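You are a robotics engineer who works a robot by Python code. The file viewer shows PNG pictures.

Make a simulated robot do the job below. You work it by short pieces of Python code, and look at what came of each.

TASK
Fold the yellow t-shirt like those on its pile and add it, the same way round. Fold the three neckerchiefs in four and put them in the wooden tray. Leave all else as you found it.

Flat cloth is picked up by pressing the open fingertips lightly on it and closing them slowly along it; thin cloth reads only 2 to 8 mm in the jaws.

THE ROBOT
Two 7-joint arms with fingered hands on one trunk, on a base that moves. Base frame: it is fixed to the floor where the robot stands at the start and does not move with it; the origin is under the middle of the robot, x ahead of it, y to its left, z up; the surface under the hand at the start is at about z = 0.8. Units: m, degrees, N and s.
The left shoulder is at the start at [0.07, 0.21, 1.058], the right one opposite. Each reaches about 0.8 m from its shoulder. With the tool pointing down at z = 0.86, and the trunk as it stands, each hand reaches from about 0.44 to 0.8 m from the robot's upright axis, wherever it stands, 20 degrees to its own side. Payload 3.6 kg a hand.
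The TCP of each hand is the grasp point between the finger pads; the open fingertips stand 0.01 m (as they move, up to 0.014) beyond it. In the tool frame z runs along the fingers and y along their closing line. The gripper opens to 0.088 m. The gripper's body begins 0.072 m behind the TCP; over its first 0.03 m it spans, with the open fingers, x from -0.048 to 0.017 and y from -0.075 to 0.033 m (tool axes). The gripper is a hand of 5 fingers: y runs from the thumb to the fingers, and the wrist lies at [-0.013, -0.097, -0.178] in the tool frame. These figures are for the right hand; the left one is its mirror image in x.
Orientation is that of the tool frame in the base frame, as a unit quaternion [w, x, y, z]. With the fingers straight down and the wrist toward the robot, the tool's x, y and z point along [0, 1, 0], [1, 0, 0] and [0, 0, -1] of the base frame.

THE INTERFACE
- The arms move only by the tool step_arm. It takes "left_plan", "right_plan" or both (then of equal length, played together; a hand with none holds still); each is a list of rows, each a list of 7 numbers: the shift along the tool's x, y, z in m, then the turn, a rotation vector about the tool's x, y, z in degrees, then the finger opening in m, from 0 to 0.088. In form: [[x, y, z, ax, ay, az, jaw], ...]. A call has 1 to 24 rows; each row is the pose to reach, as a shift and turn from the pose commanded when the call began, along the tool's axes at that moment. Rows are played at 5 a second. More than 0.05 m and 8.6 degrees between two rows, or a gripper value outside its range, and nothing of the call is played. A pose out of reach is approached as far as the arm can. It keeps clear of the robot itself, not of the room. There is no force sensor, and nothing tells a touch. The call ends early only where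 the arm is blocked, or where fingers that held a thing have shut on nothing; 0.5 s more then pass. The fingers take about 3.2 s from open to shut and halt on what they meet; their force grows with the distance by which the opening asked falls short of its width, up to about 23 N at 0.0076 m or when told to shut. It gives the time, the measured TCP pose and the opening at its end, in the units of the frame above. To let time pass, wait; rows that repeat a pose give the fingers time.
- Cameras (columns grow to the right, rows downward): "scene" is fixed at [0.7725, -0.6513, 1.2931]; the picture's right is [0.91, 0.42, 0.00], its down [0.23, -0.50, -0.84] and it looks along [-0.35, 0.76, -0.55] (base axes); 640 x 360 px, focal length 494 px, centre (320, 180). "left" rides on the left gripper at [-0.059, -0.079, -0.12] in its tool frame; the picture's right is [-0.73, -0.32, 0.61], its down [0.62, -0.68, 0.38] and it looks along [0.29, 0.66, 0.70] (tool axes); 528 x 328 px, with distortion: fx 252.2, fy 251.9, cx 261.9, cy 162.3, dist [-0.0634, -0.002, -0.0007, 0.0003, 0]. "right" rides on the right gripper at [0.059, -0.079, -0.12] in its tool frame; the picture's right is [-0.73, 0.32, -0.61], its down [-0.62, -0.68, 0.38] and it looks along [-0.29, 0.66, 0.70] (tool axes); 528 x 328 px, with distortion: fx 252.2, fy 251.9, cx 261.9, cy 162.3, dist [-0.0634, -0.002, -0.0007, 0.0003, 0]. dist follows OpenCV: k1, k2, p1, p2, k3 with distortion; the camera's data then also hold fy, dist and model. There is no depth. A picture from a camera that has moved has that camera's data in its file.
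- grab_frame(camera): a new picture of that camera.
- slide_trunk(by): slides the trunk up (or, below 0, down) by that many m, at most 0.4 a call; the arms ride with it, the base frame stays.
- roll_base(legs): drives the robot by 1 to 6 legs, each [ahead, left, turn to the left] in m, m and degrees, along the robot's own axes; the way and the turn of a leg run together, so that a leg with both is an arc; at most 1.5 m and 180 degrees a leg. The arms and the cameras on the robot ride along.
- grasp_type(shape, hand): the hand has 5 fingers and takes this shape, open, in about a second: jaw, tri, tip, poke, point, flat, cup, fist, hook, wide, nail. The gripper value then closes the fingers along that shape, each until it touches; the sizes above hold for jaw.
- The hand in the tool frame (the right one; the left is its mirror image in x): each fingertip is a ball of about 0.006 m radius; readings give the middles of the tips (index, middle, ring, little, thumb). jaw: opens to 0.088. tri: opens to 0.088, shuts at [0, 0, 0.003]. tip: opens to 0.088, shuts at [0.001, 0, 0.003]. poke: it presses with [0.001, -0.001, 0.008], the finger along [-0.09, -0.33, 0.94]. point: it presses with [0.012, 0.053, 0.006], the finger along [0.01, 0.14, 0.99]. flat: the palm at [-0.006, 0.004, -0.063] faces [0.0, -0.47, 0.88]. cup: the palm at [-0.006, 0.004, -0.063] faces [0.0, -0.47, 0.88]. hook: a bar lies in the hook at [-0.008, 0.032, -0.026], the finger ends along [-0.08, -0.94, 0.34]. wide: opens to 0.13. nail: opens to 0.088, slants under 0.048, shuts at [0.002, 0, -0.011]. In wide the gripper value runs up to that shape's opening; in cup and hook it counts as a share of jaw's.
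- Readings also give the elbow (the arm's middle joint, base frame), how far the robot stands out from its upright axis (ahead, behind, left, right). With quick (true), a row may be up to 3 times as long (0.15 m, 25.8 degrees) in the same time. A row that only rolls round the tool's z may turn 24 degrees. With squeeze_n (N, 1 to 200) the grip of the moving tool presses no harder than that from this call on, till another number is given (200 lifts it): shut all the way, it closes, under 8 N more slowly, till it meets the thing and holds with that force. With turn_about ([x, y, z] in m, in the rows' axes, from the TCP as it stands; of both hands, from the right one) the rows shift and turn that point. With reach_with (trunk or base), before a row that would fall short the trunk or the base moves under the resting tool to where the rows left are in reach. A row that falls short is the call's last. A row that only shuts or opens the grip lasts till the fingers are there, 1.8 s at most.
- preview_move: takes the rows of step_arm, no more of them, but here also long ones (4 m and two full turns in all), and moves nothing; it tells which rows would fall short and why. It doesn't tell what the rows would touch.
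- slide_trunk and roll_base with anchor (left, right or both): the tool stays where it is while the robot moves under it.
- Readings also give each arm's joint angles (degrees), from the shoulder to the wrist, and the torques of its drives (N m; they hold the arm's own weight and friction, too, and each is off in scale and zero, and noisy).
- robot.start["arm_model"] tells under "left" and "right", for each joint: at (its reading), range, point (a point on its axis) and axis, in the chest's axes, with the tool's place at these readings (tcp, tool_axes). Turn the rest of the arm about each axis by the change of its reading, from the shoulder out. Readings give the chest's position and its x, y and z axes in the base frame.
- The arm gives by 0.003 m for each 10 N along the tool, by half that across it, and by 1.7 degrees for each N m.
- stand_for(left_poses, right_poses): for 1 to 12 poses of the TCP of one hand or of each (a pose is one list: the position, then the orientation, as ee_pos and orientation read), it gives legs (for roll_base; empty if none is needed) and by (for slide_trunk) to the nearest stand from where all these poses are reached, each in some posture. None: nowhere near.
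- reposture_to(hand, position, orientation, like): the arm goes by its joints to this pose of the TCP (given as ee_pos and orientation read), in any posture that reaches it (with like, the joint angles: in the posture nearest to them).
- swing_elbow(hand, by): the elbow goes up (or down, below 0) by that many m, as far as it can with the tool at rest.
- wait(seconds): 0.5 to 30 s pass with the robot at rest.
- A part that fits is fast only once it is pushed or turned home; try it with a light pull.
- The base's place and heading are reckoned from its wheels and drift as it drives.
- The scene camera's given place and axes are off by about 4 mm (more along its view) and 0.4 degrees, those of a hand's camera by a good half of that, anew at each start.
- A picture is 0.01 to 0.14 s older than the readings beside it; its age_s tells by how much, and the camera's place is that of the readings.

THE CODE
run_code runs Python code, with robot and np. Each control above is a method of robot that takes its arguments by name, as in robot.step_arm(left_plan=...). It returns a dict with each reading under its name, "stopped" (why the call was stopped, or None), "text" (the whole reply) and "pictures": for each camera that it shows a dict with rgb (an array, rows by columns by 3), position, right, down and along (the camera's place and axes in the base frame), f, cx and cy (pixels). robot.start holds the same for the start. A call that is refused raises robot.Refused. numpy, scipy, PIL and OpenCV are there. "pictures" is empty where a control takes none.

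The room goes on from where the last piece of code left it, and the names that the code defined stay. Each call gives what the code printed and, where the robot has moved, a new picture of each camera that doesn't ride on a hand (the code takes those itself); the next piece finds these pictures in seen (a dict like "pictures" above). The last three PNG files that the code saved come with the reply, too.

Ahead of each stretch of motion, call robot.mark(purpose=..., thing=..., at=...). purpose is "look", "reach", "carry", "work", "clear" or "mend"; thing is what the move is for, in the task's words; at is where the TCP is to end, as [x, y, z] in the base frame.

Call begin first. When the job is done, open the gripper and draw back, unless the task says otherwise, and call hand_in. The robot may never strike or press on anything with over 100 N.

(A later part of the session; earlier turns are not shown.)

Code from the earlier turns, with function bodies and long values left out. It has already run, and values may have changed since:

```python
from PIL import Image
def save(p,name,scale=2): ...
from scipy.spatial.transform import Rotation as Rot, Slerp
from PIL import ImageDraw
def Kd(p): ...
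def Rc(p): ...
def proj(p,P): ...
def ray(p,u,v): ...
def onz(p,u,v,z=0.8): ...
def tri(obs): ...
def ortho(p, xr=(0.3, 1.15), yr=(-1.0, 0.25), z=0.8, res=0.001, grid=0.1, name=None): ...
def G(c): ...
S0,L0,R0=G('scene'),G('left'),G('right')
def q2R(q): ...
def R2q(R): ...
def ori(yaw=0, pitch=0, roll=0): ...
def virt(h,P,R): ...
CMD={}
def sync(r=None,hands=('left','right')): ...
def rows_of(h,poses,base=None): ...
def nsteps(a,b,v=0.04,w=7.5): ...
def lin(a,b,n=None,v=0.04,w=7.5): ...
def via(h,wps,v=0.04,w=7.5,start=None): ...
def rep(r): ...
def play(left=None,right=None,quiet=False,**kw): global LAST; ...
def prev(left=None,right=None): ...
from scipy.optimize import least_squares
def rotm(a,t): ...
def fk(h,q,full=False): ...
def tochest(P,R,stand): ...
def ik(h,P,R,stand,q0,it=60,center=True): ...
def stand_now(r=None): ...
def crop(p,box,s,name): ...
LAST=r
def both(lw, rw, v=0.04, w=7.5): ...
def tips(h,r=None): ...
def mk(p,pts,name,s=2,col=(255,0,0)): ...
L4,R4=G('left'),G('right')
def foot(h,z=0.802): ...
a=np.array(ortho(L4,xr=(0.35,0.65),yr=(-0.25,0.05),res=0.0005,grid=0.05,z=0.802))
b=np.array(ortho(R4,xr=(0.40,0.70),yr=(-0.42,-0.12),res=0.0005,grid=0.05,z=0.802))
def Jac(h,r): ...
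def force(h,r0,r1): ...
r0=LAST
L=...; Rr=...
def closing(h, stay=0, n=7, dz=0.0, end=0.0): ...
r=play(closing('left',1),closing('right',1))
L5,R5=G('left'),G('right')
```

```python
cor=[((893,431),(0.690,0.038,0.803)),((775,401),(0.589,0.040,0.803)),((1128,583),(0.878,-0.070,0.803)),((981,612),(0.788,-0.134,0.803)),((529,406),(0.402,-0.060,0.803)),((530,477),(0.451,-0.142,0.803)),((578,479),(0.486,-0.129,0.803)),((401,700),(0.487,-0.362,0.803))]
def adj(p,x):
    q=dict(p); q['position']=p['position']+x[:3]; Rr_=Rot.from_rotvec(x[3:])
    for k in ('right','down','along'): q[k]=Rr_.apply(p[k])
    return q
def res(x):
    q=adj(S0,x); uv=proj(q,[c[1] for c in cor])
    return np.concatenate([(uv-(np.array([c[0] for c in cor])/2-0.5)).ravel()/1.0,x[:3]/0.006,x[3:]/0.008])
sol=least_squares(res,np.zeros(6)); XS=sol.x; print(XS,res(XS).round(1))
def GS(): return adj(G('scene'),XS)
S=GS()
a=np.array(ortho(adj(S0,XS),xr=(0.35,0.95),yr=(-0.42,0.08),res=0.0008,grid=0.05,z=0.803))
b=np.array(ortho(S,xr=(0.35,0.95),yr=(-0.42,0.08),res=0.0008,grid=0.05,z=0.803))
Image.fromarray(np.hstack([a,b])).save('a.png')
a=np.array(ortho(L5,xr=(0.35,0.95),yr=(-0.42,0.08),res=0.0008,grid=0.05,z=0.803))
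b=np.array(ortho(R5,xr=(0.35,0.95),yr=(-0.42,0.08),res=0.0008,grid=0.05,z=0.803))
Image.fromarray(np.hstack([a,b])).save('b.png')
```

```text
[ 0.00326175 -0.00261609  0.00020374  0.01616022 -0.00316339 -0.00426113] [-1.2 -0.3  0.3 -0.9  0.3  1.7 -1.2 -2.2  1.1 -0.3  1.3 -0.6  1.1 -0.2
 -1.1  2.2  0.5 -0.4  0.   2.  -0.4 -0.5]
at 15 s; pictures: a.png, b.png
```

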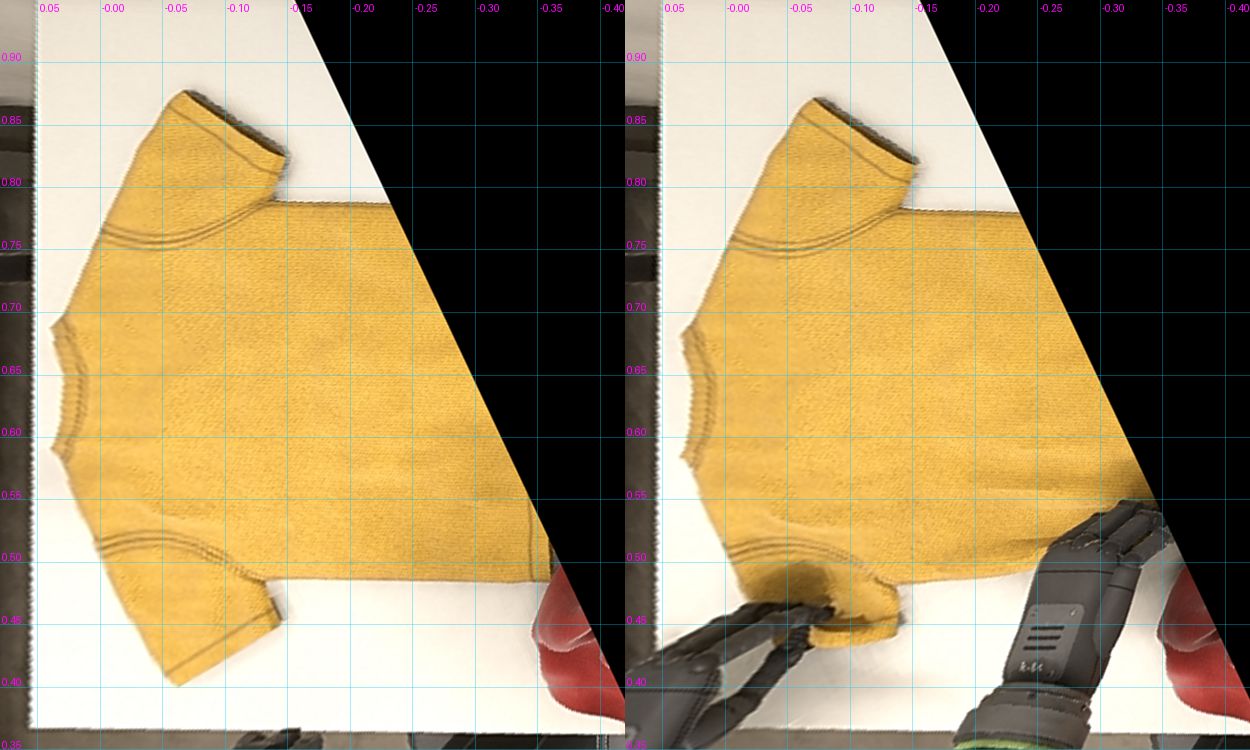

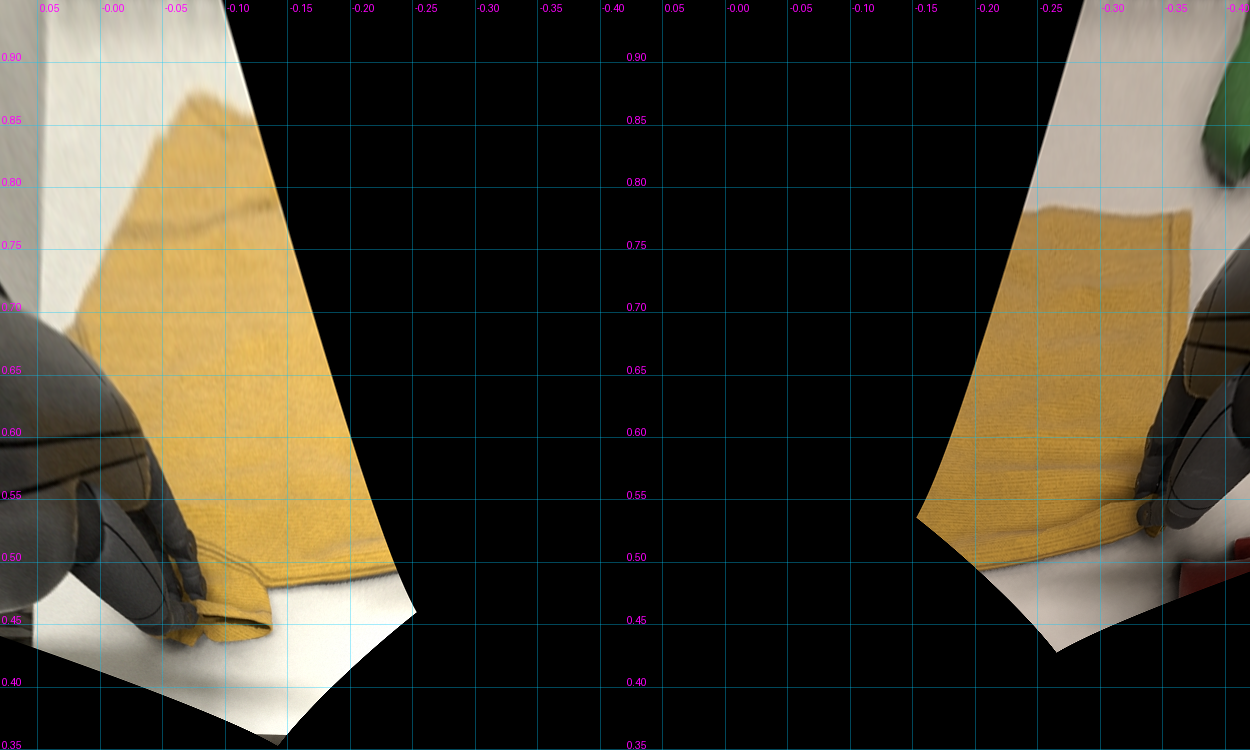

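```python
def arc(h,P1,R1,hgt,n,pw=1.0,a=None):
    P0,R0_,j=a or CMD[h]; P1=np.array(P1,float); rv=(R0_.inv()*R1).as_rotvec(); out=[]
    for t in np.arange(1,n+1)/n:
        s=0.5*((1-np.cos(np.pi*t))/2)+0.5*t
        P=P0+(P1-P0)*s; P[2]+=hgt*np.sin(np.pi*t)**pw if t<1 else 0
        out.append((P,R0_*Rot.from_rotvec(rv*t),j))
    return out
AL=arc('left',(0.638,-0.074,0.822),ori(0,-15),0.078,14)
AR=arc('right',(0.566,-0.332,0.820),ori(0,-15),0.028,14)
prev(AL,AR)
r=play(AL[:9],AR[:9])
L5,R5=G('left'),G('right'); save(L5,'a.png'); save(R5,'b.png'); save(G('scene'),'c.png')
```

```text
every row is in reach
left fingertips at the last pose, as now bent (base frame): [[0.647, -0.082, 0.817], [0.643, -0.065, 0.819], [0.642, -0.051, 0.822], [0.647, -0.038, 0.831], [0.642, -0.076, 0.824]]
right fingertips at the last pose, as now bent (base frame): [[0.576, -0.329, 0.813], [0.571, -0.343, 0.817], [0.569, -0.356, 0.819], [0.573, -0.368, 0.828], [0.567, -0.331, 0.821]]
left [ 0.5771 -0.074   0.8887] err [-1.   0.   0.6] ang 0.4 jaw 0.0059 elbow [0.325, 0.161, 1.143] q [111.1, 34.4, -114.9, 96.3, 80.6, -62.0, 65.5]
right [ 0.5535 -0.3324  0.8423] err [-0.  -0.4  0.6] ang 0.3 jaw 0.0032 elbow [0.325, -0.573, 1.124] q [107.5, 36.6, -117.2, 102.8, 72.4, -60.2, 72.8]
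t 18.4 stopped None base [0.0009, -0.2006, -0.4] chest [0.0043, -0.2011, 1.0582]
at 19 s; pictures: scene, a.png, b.png, c.png
```

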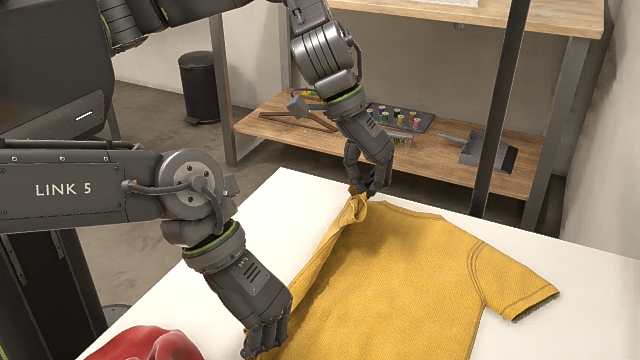

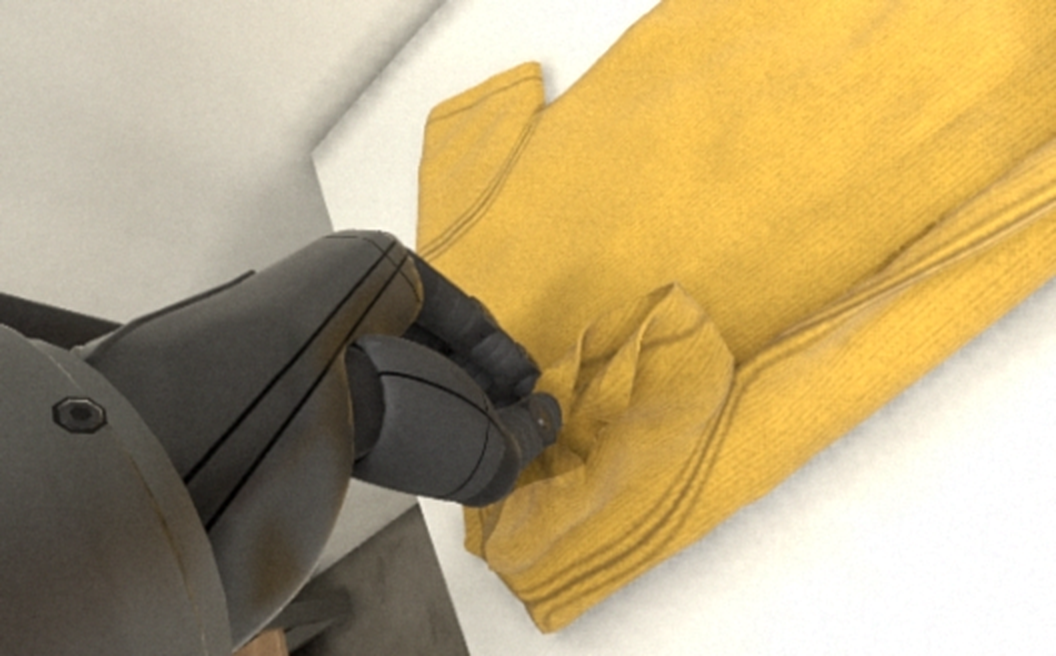

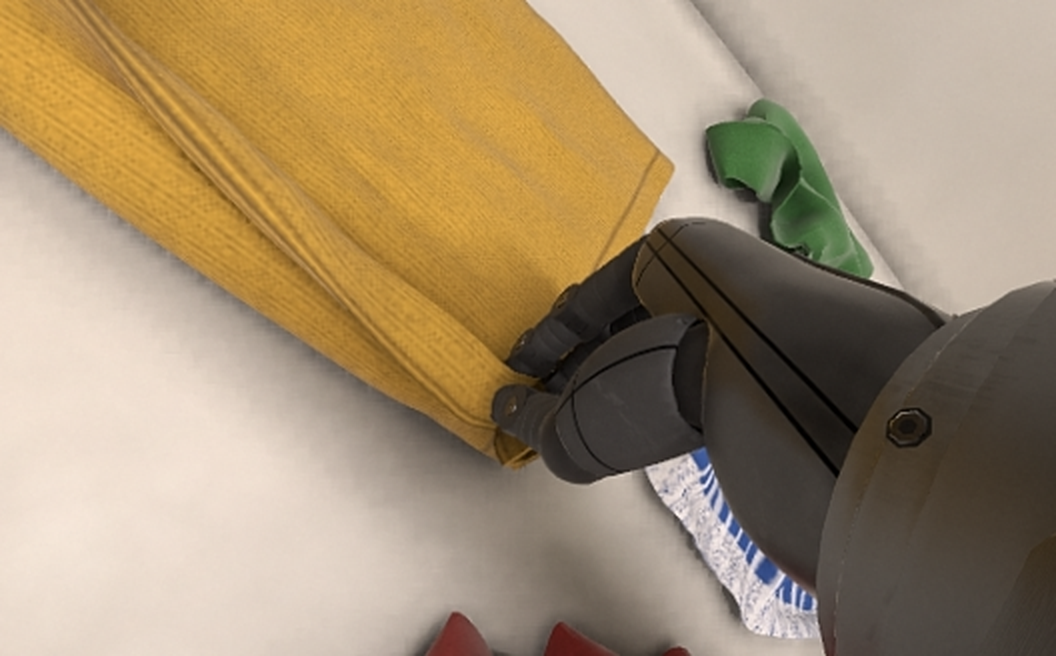

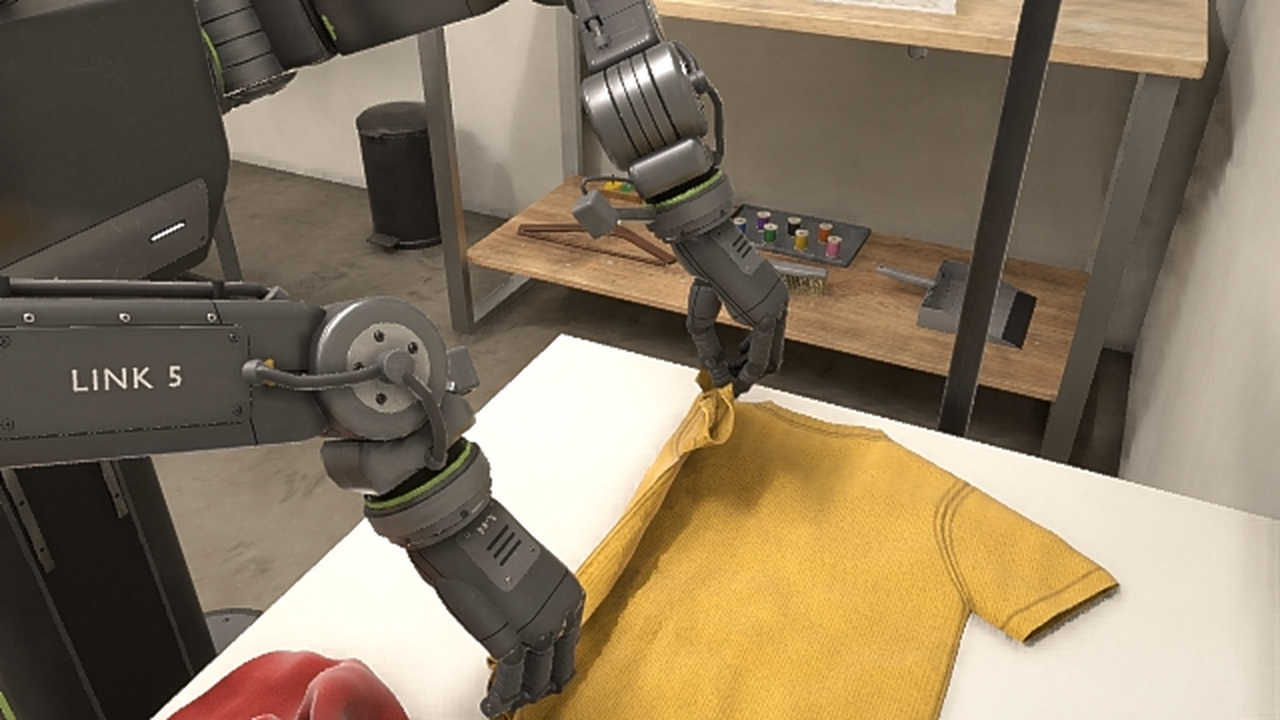

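```python
def orthos(ps,name,xr=(0.45,0.9),yr=(-0.42,0.08),z=0.805,res=0.0008,grid=0.05):
    ims=[np.array(ortho(p,xr=xr,yr=yr,res=res,grid=grid,z=z)) for p in ps]
    if len(ims)==3: ims.append(np.zeros_like(ims[0]))
    im=np.hstack(ims) if len(ims)<=2 else np.vstack([np.hstack(ims[:2]),np.hstack(ims[2:4])])
    Image.fromarray(im).save(name)
def pics(name='a.png',s=1.5):
    global PL,PR,PS
    PL,PR,PS=G('left'),G('right'),GS()
    a=np.hstack([np.array(mk(PL,[],None,s)),np.array(mk(PR,[],None,s))]); Image.fromarray(a).save(name)
r=play(AL[9:],AR[9:])
pics(); orthos([PL,PR,PS],'b.png'); save(PS,'c.png')
```

```text
left [ 0.6369 -0.0741  0.8227] err [-1.1 -0.1  0.7] ang 0.4 jaw 0.0059 elbow [0.359, 0.111, 1.095] q [99.5, 24.2, -114.2, 71.1, 87.8, -58.2, 50.0]
right [ 0.5663 -0.3326  0.8202] err [ 0.3 -0.6  0.2] ang 0.3 jaw 0.0032 elbow [0.337, -0.559, 1.11] q [103.6, 33.5, -116.4, 94.1, 79.1, -59.8, 65.2]
t 20.2 stopped None base [0.0009, -0.2006, -0.4] chest [0.0046, -0.2013, 1.0584]
at 20 s; pictures: scene, a.png, b.png, c.png
```

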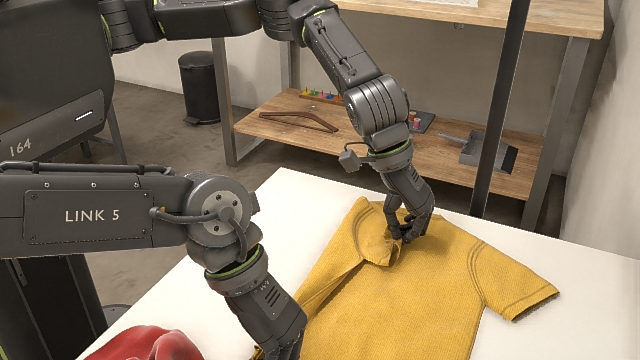

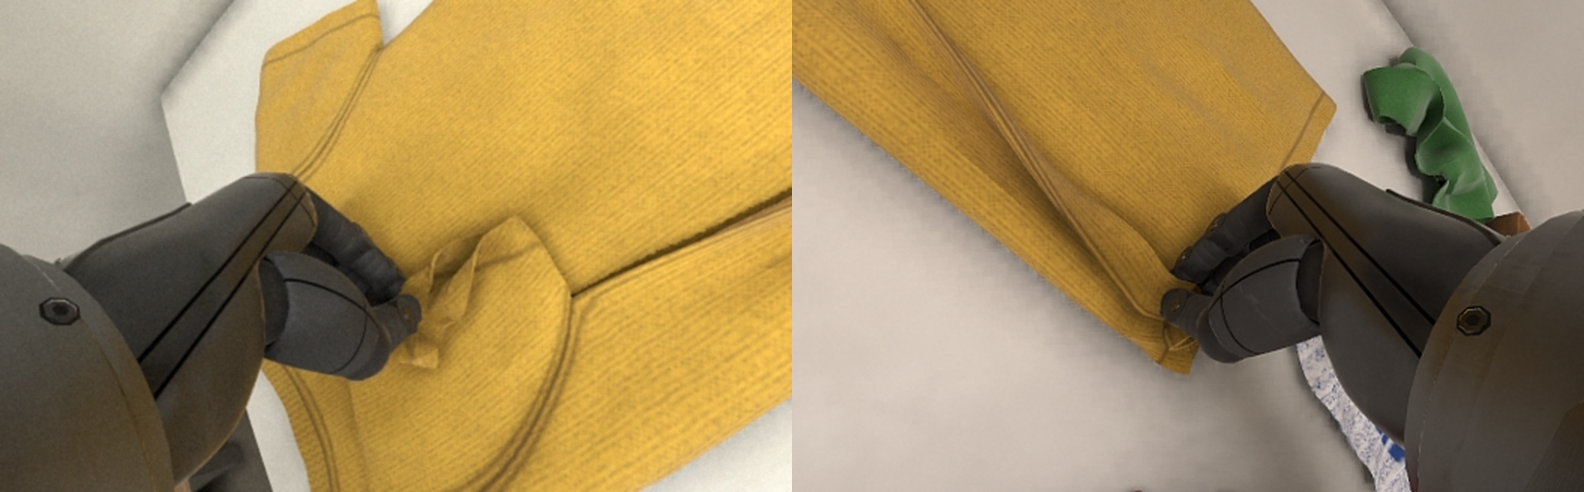

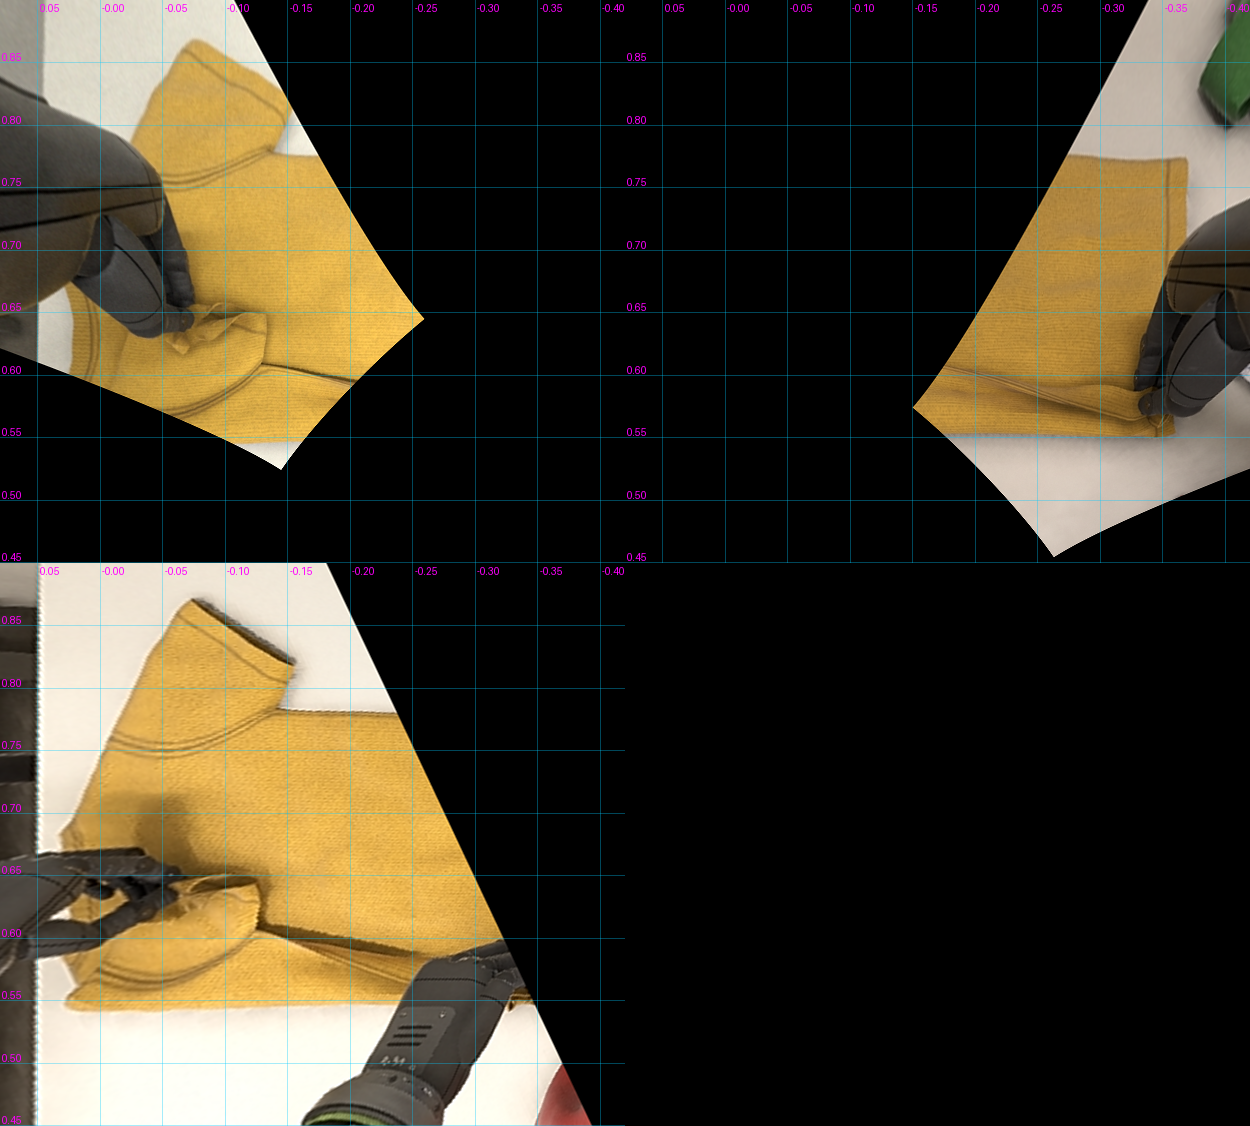

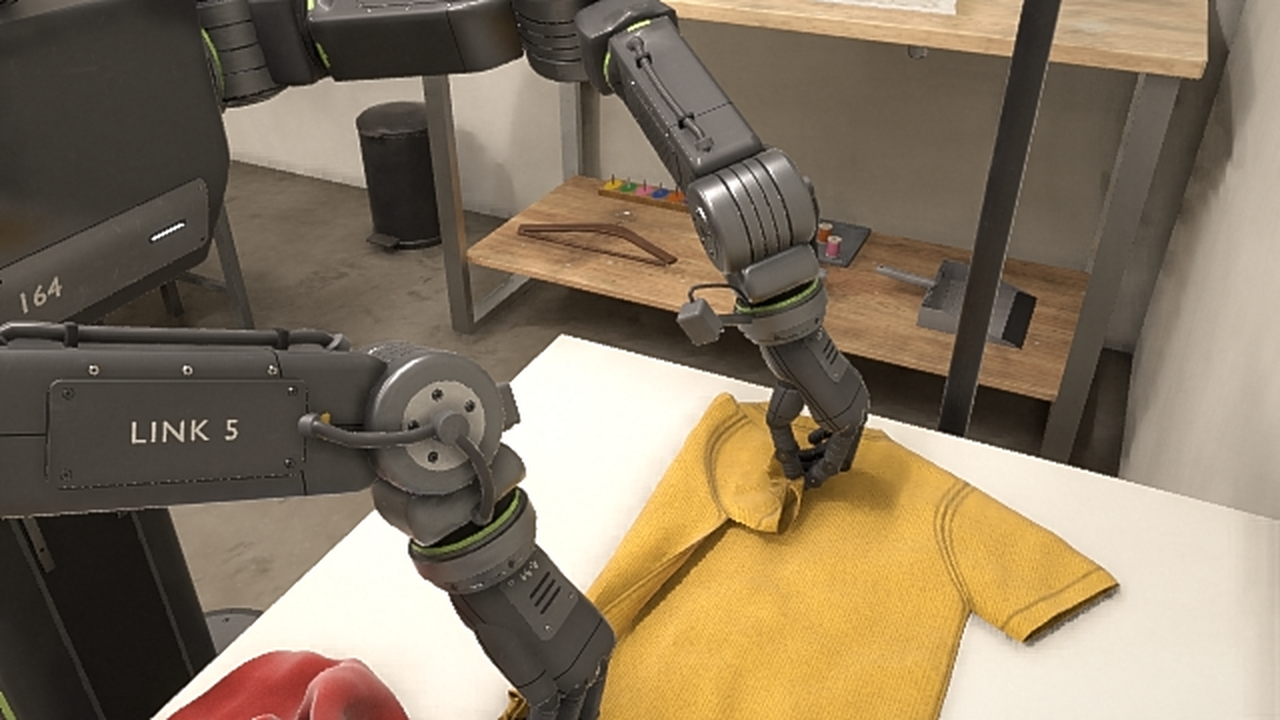

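```python
robot.mark(purpose='clear',thing='yellow t-shirt, near side',at=[0.67,-0.074,0.825])
L,Rr=both([((0.656,-0.074,0.824),ori(0,-6),0.034),((0.672,-0.074,0.824),ori(0,0),0.04,0.008)],[((0.584,-0.332,0.823),ori(0,-6),0.034),((0.600,-0.332,0.823),ori(0,0),0.04)])
r=play(L,Rr)
pics(); save(PS,'c.png')
```

```text
left [ 0.6711 -0.0735  0.8243] err [-0.9  0.5  0.3] ang 0.4 jaw 0.0381 elbow [0.357, 0.117, 1.0989] q [100.8, 25.1, -118.9, 76.0, 70.6, -46.8, 64.9]
right [ 0.5999 -0.3322  0.8233] err [-0.1 -0.2  0.3] ang 0.4 jaw 0.0395 elbow [0.335, -0.5629, 1.106] q [103.1, 34.3, -118.0, 97.6, 59.2, -54.6, 78.4]
t 22.2 stopped None base [0.0009, -0.2006, -0.4] chest [0.0045, -0.2011, 1.0585]
at 22 s; pictures: scene, a.png, c.png
```

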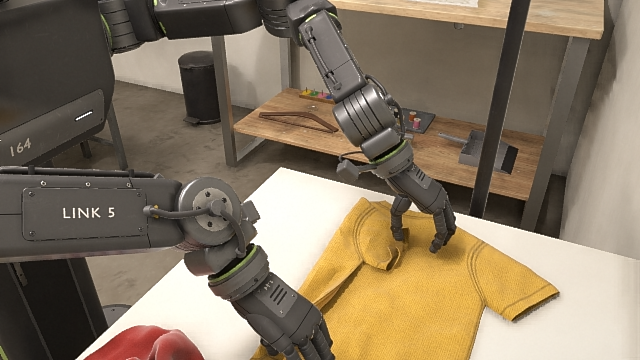

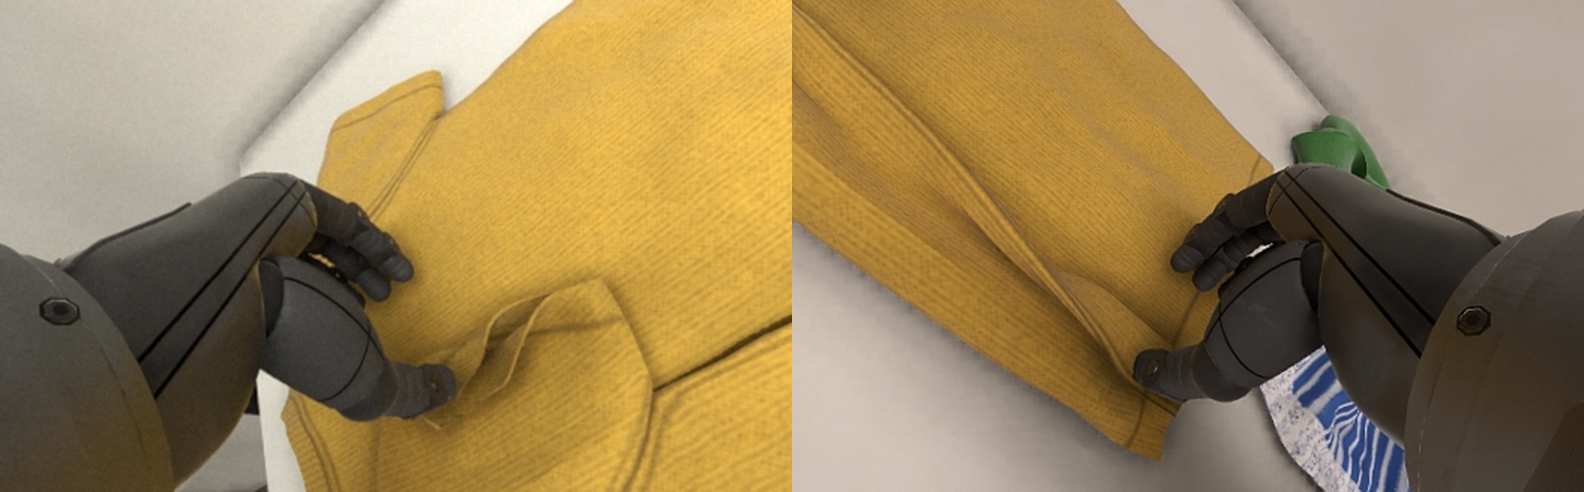

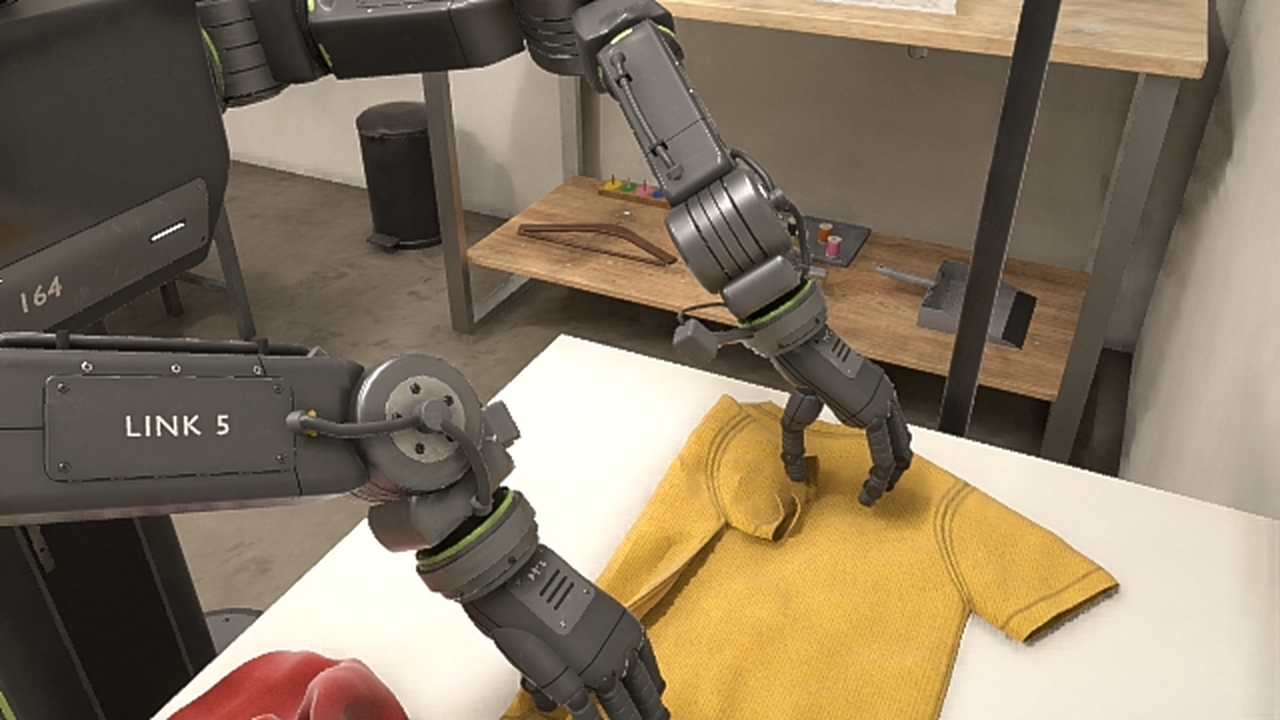

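```python
robot.mark(purpose='work',thing='yellow t-shirt, smooth near flap',at=[0.725,-0.074,0.84])
L,Rr=both([((0.712,-0.074,0.823),None,None,0.01),((0.728,-0.074,0.845),None,None,0.02)],[((0.640,-0.332,0.822),None,None),((0.662,-0.332,0.845),None,None)])
prev(L,Rr)
r=play(L,Rr)
pics(); save(PS,'c.png')
```

```text
every row is in reach
left fingertips at the last pose, as now bent (base frame): [[0.753, -0.079, 0.842], [0.753, -0.065, 0.843], [0.753, -0.051, 0.846], [0.754, -0.038, 0.856], [0.7, -0.074, 0.843]]
right fingertips at the last pose, as now bent (base frame): [[0.688, -0.327, 0.842], [0.688, -0.341, 0.842], [0.688, -0.355, 0.845], [0.69, -0.368, 0.856], [0.635, -0.332, 0.843]]
left [ 0.7274 -0.0742  0.8459] err [-0.6 -0.2  0.9] ang 0.4 jaw 0.0385 elbow [0.371, 0.073, 1.081] q [96.4, 16.9, -112.7, 53.2, 81.7, -47.6, 45.6]
right [ 0.6618 -0.3319  0.8452] err [-0.2  0.1  0.2] ang 0.2 jaw 0.0395 elbow [0.351, -0.531, 1.1061] q [102.0, 27.8, -115.6, 79.7, 69.9, -51.3, 64.2]
t 24.2 stopped None base [0.0009, -0.2006, -0.4] chest [0.005, -0.2012, 1.0588]
at 24 s; pictures: scene, a.png, c.png
```

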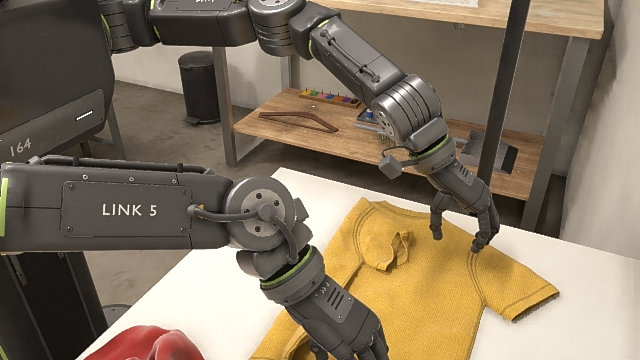

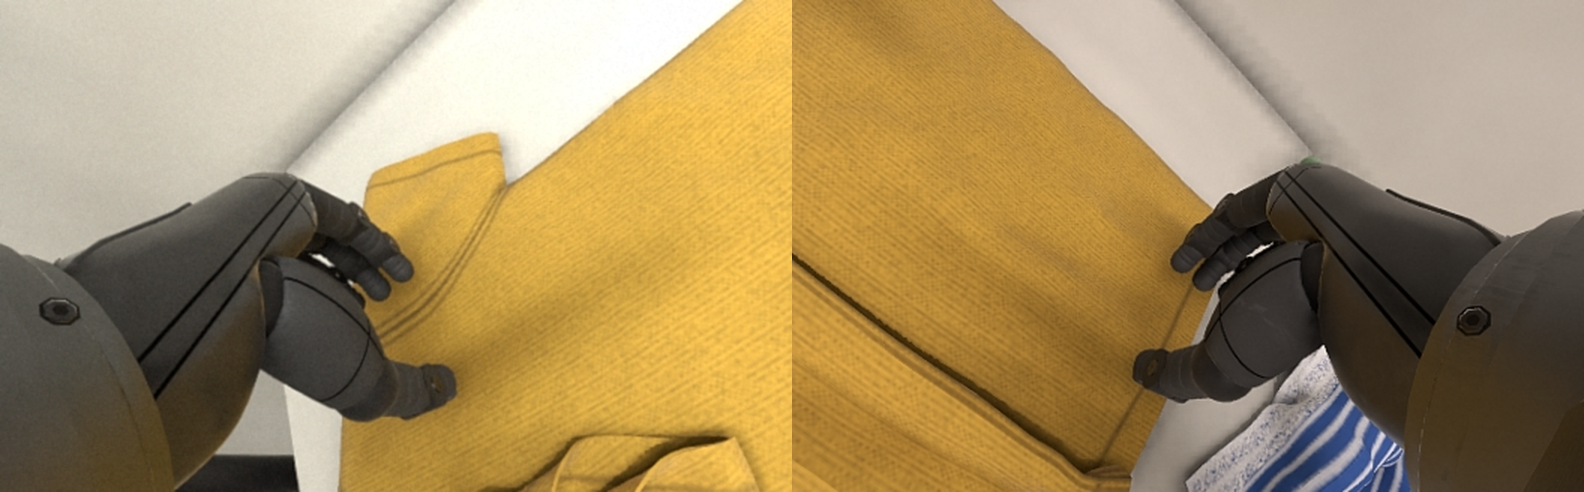

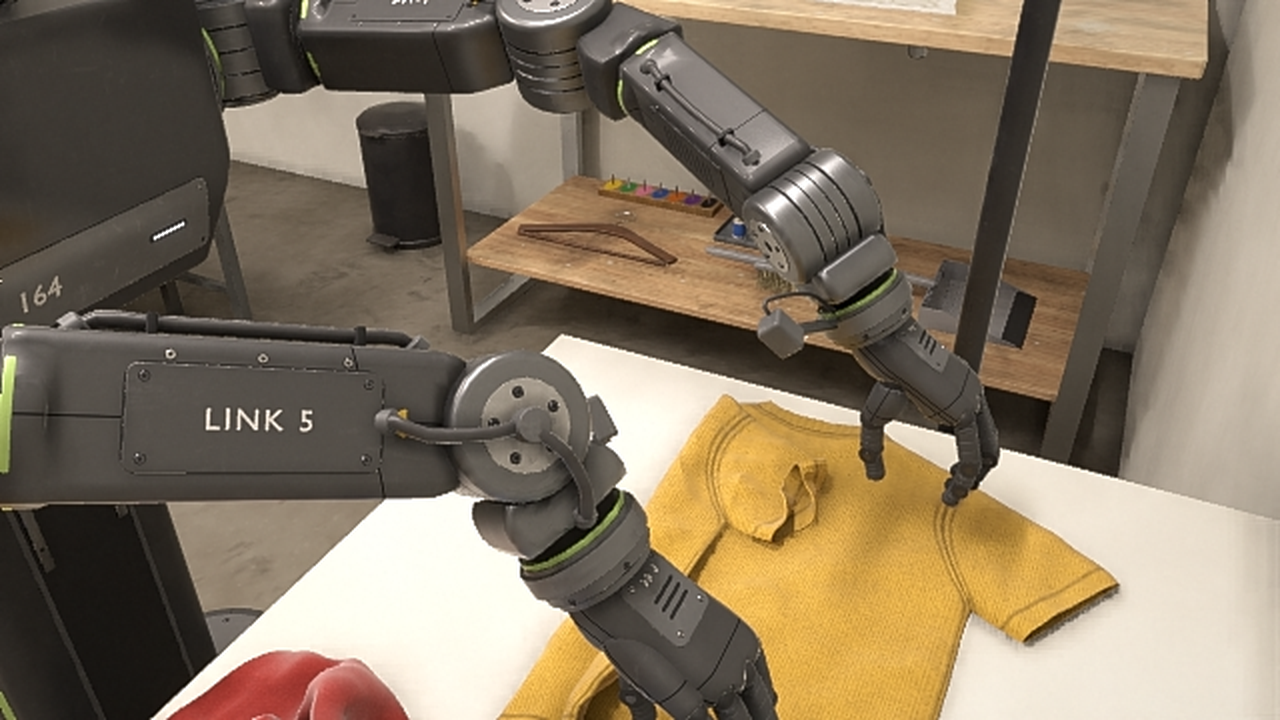

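```python
crop(PS,(330,180,460,300),8,'a.png'); crop(PS,(230,260,400,360),7,'b.png'); orthos([PL,PR,PS],'c.png')
```

```text
at 24 s; pictures: a.png, b.png, c.png
```

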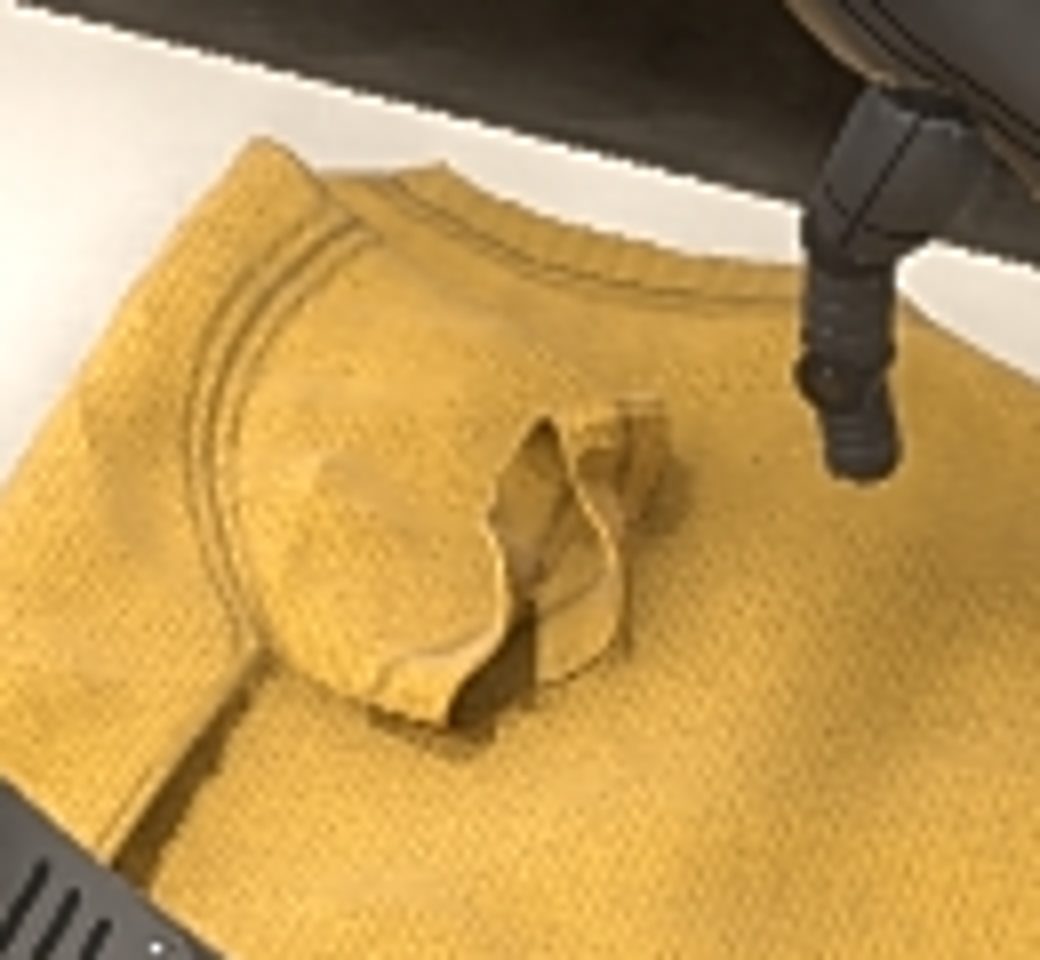

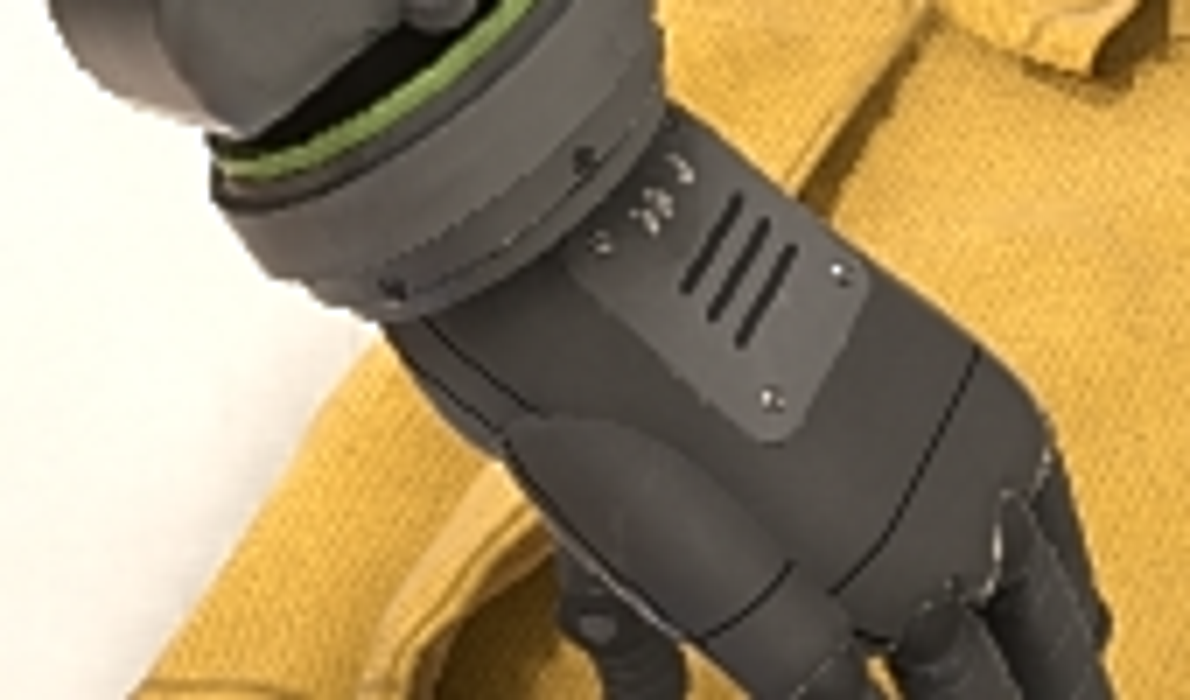

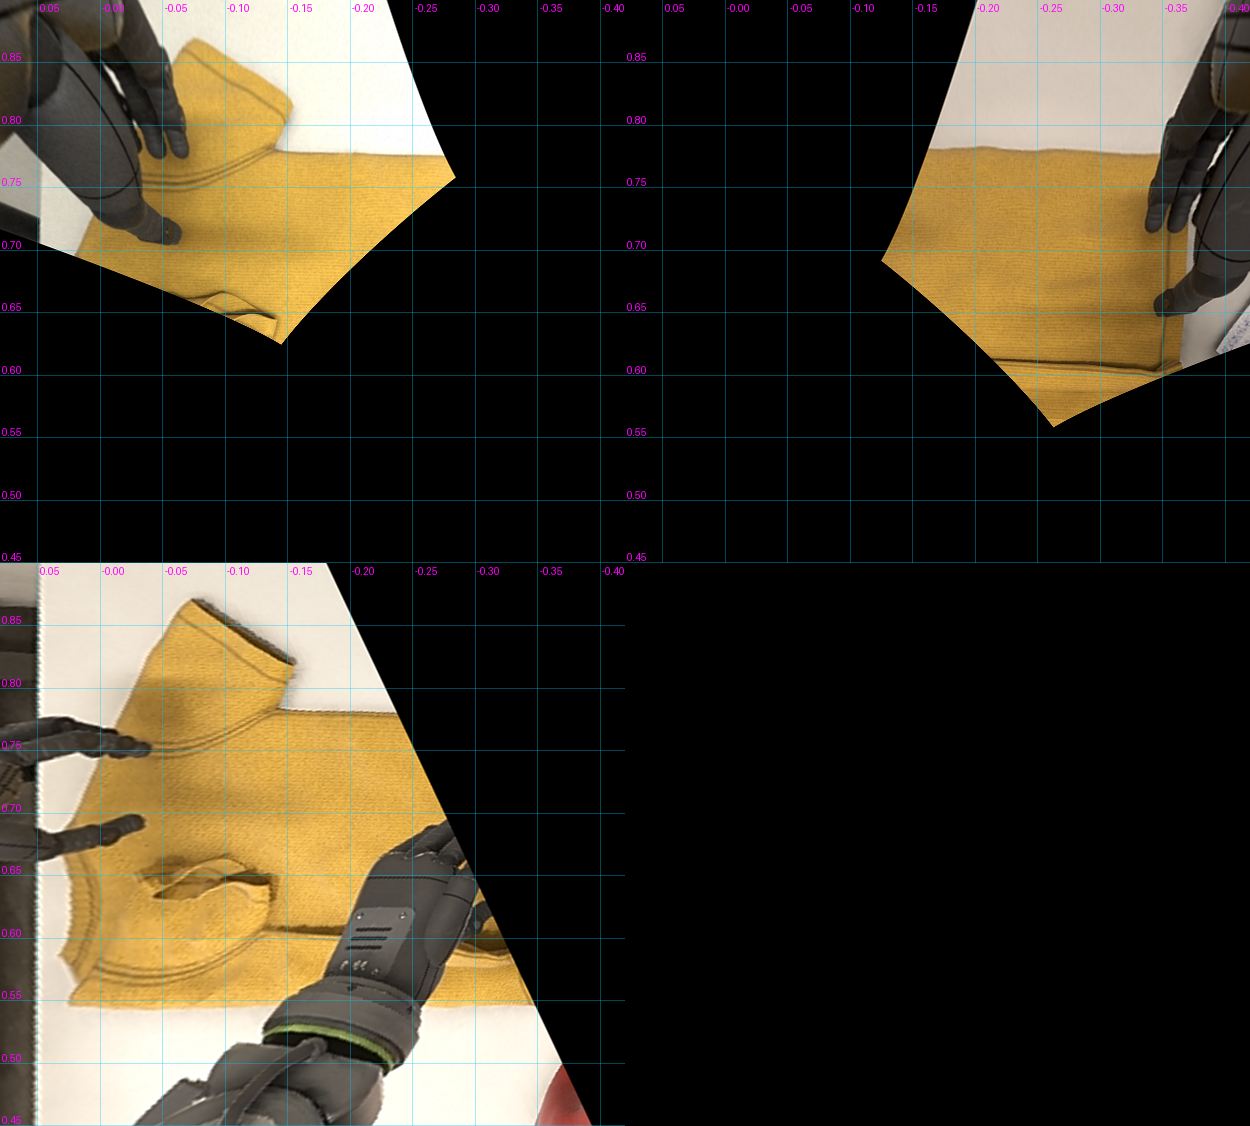

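```python
robot.mark(purpose='work',thing='yellow t-shirt, smooth cuff and hem flap',at=[0.728,-0.074,0.84])
L,Rr=both([((0.66,-0.072,0.858),None,0.03),((0.605,-0.072,0.848),None,0.02),((0.600,-0.072,0.8185),None,None,0.015),((0.705,-0.076,0.8165),None,None,0.013),((0.728,-0.076,0.845),None,0.034,0.02)],
          [((0.61,-0.332,0.85),None,0.03),((0.565,-0.332,0.84),None,0.02),((0.562,-0.332,0.8185),None,None),((0.645,-0.332,0.816),None,None),((0.665,-0.332,0.845),None,0.034)])
r=play(L,Rr)
pics(); crop(PS,(230,170,470,360),5,'b.png')
```

```text
left [ 0.7278 -0.0759  0.8457] err [-0.2  0.1  0.7] ang 0.4 jaw 0.0325 elbow [0.372, 0.071, 1.081] q [96.5, 16.6, -112.9, 52.9, 82.1, -47.6, 45.5]
right [ 0.6654 -0.332   0.845 ] err [0.4 0.  0. ] ang 0.2 jaw 0.0343 elbow [0.352, -0.529, 1.104] q [101.8, 27.3, -115.4, 78.5, 70.5, -51.1, 63.3]
t 28.2 stopped None base [0.0009, -0.2006, -0.4] chest [0.0051, -0.2012, 1.0582]
at 28 s; pictures: scene, a.png, b.png
```

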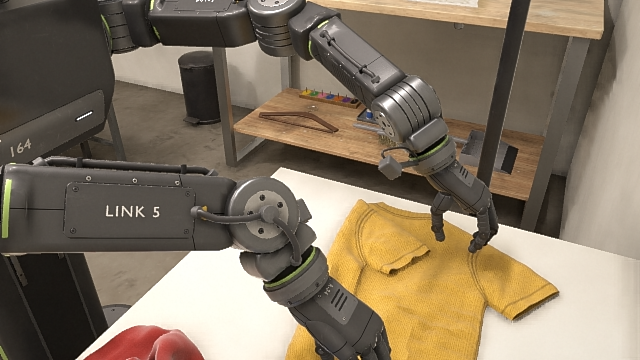

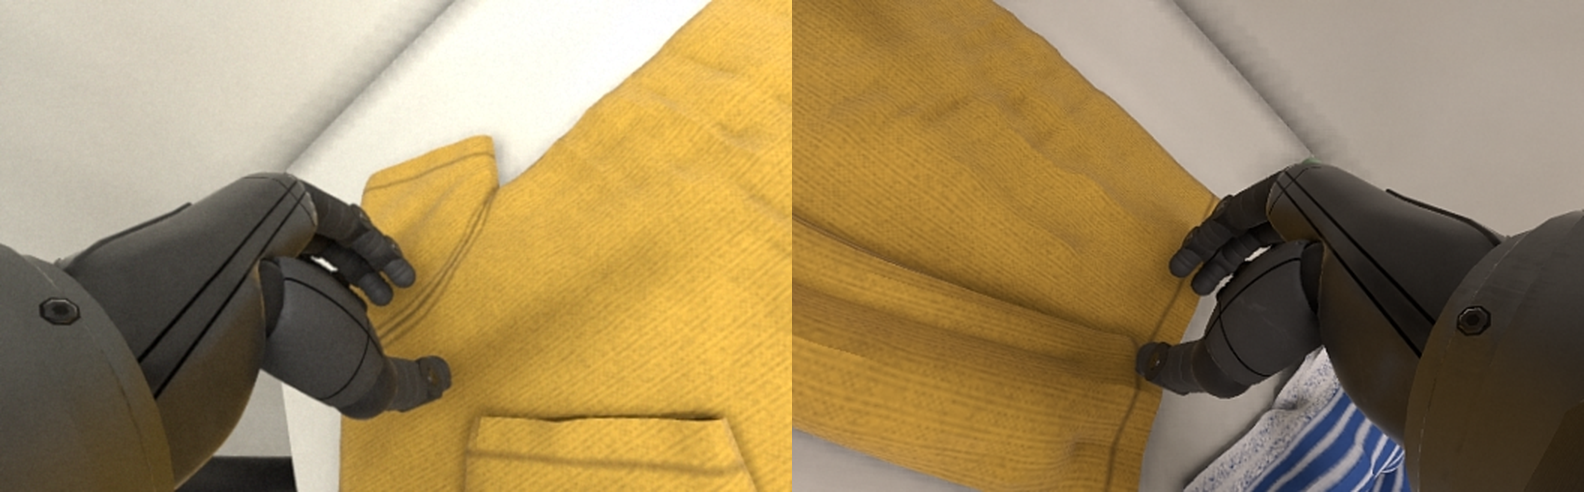

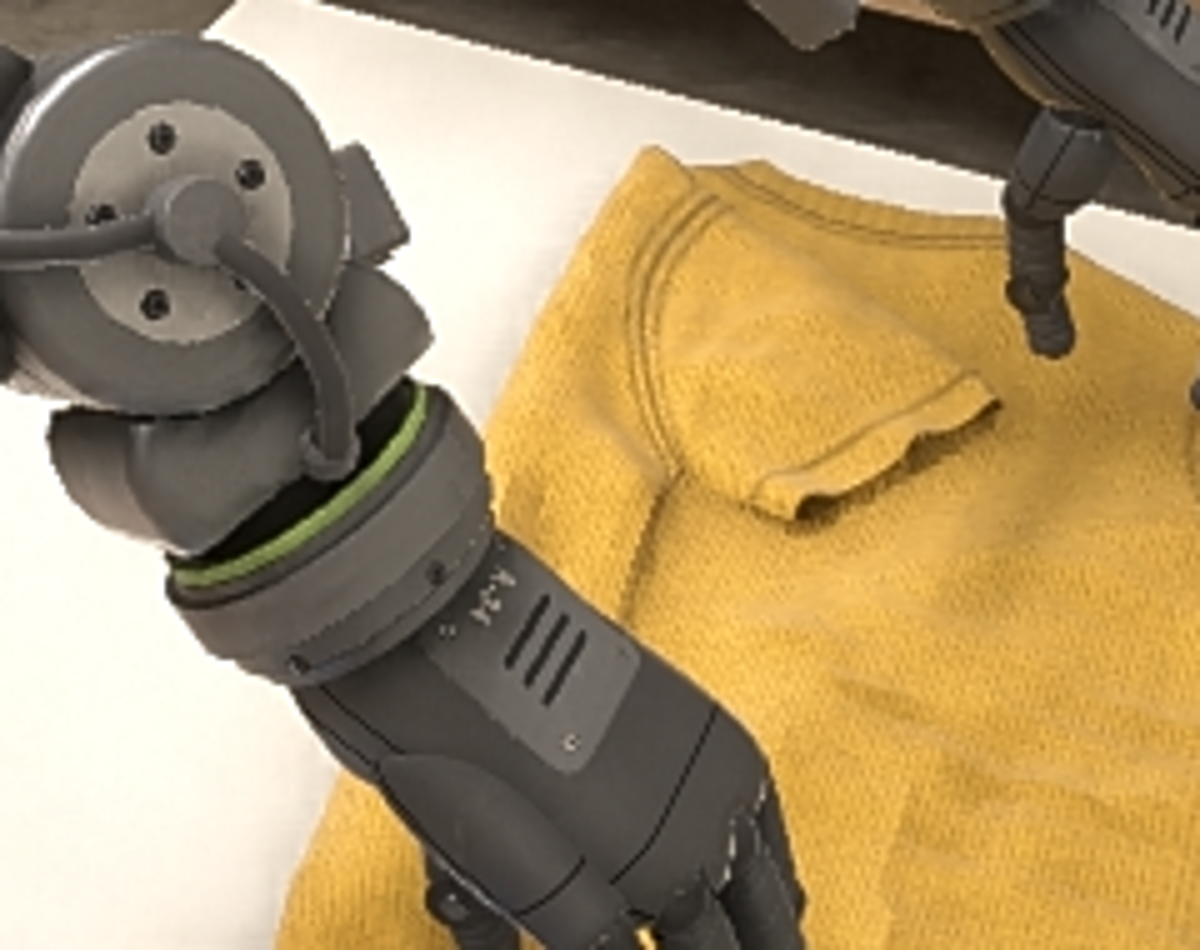

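```python
orthos([PL,PR,PS],'c.png'); save(PR,'a.png',2.5); save(PS,'b.png',2.5)
```

```text
at 28 s; pictures: c.png, a.png, b.png
```

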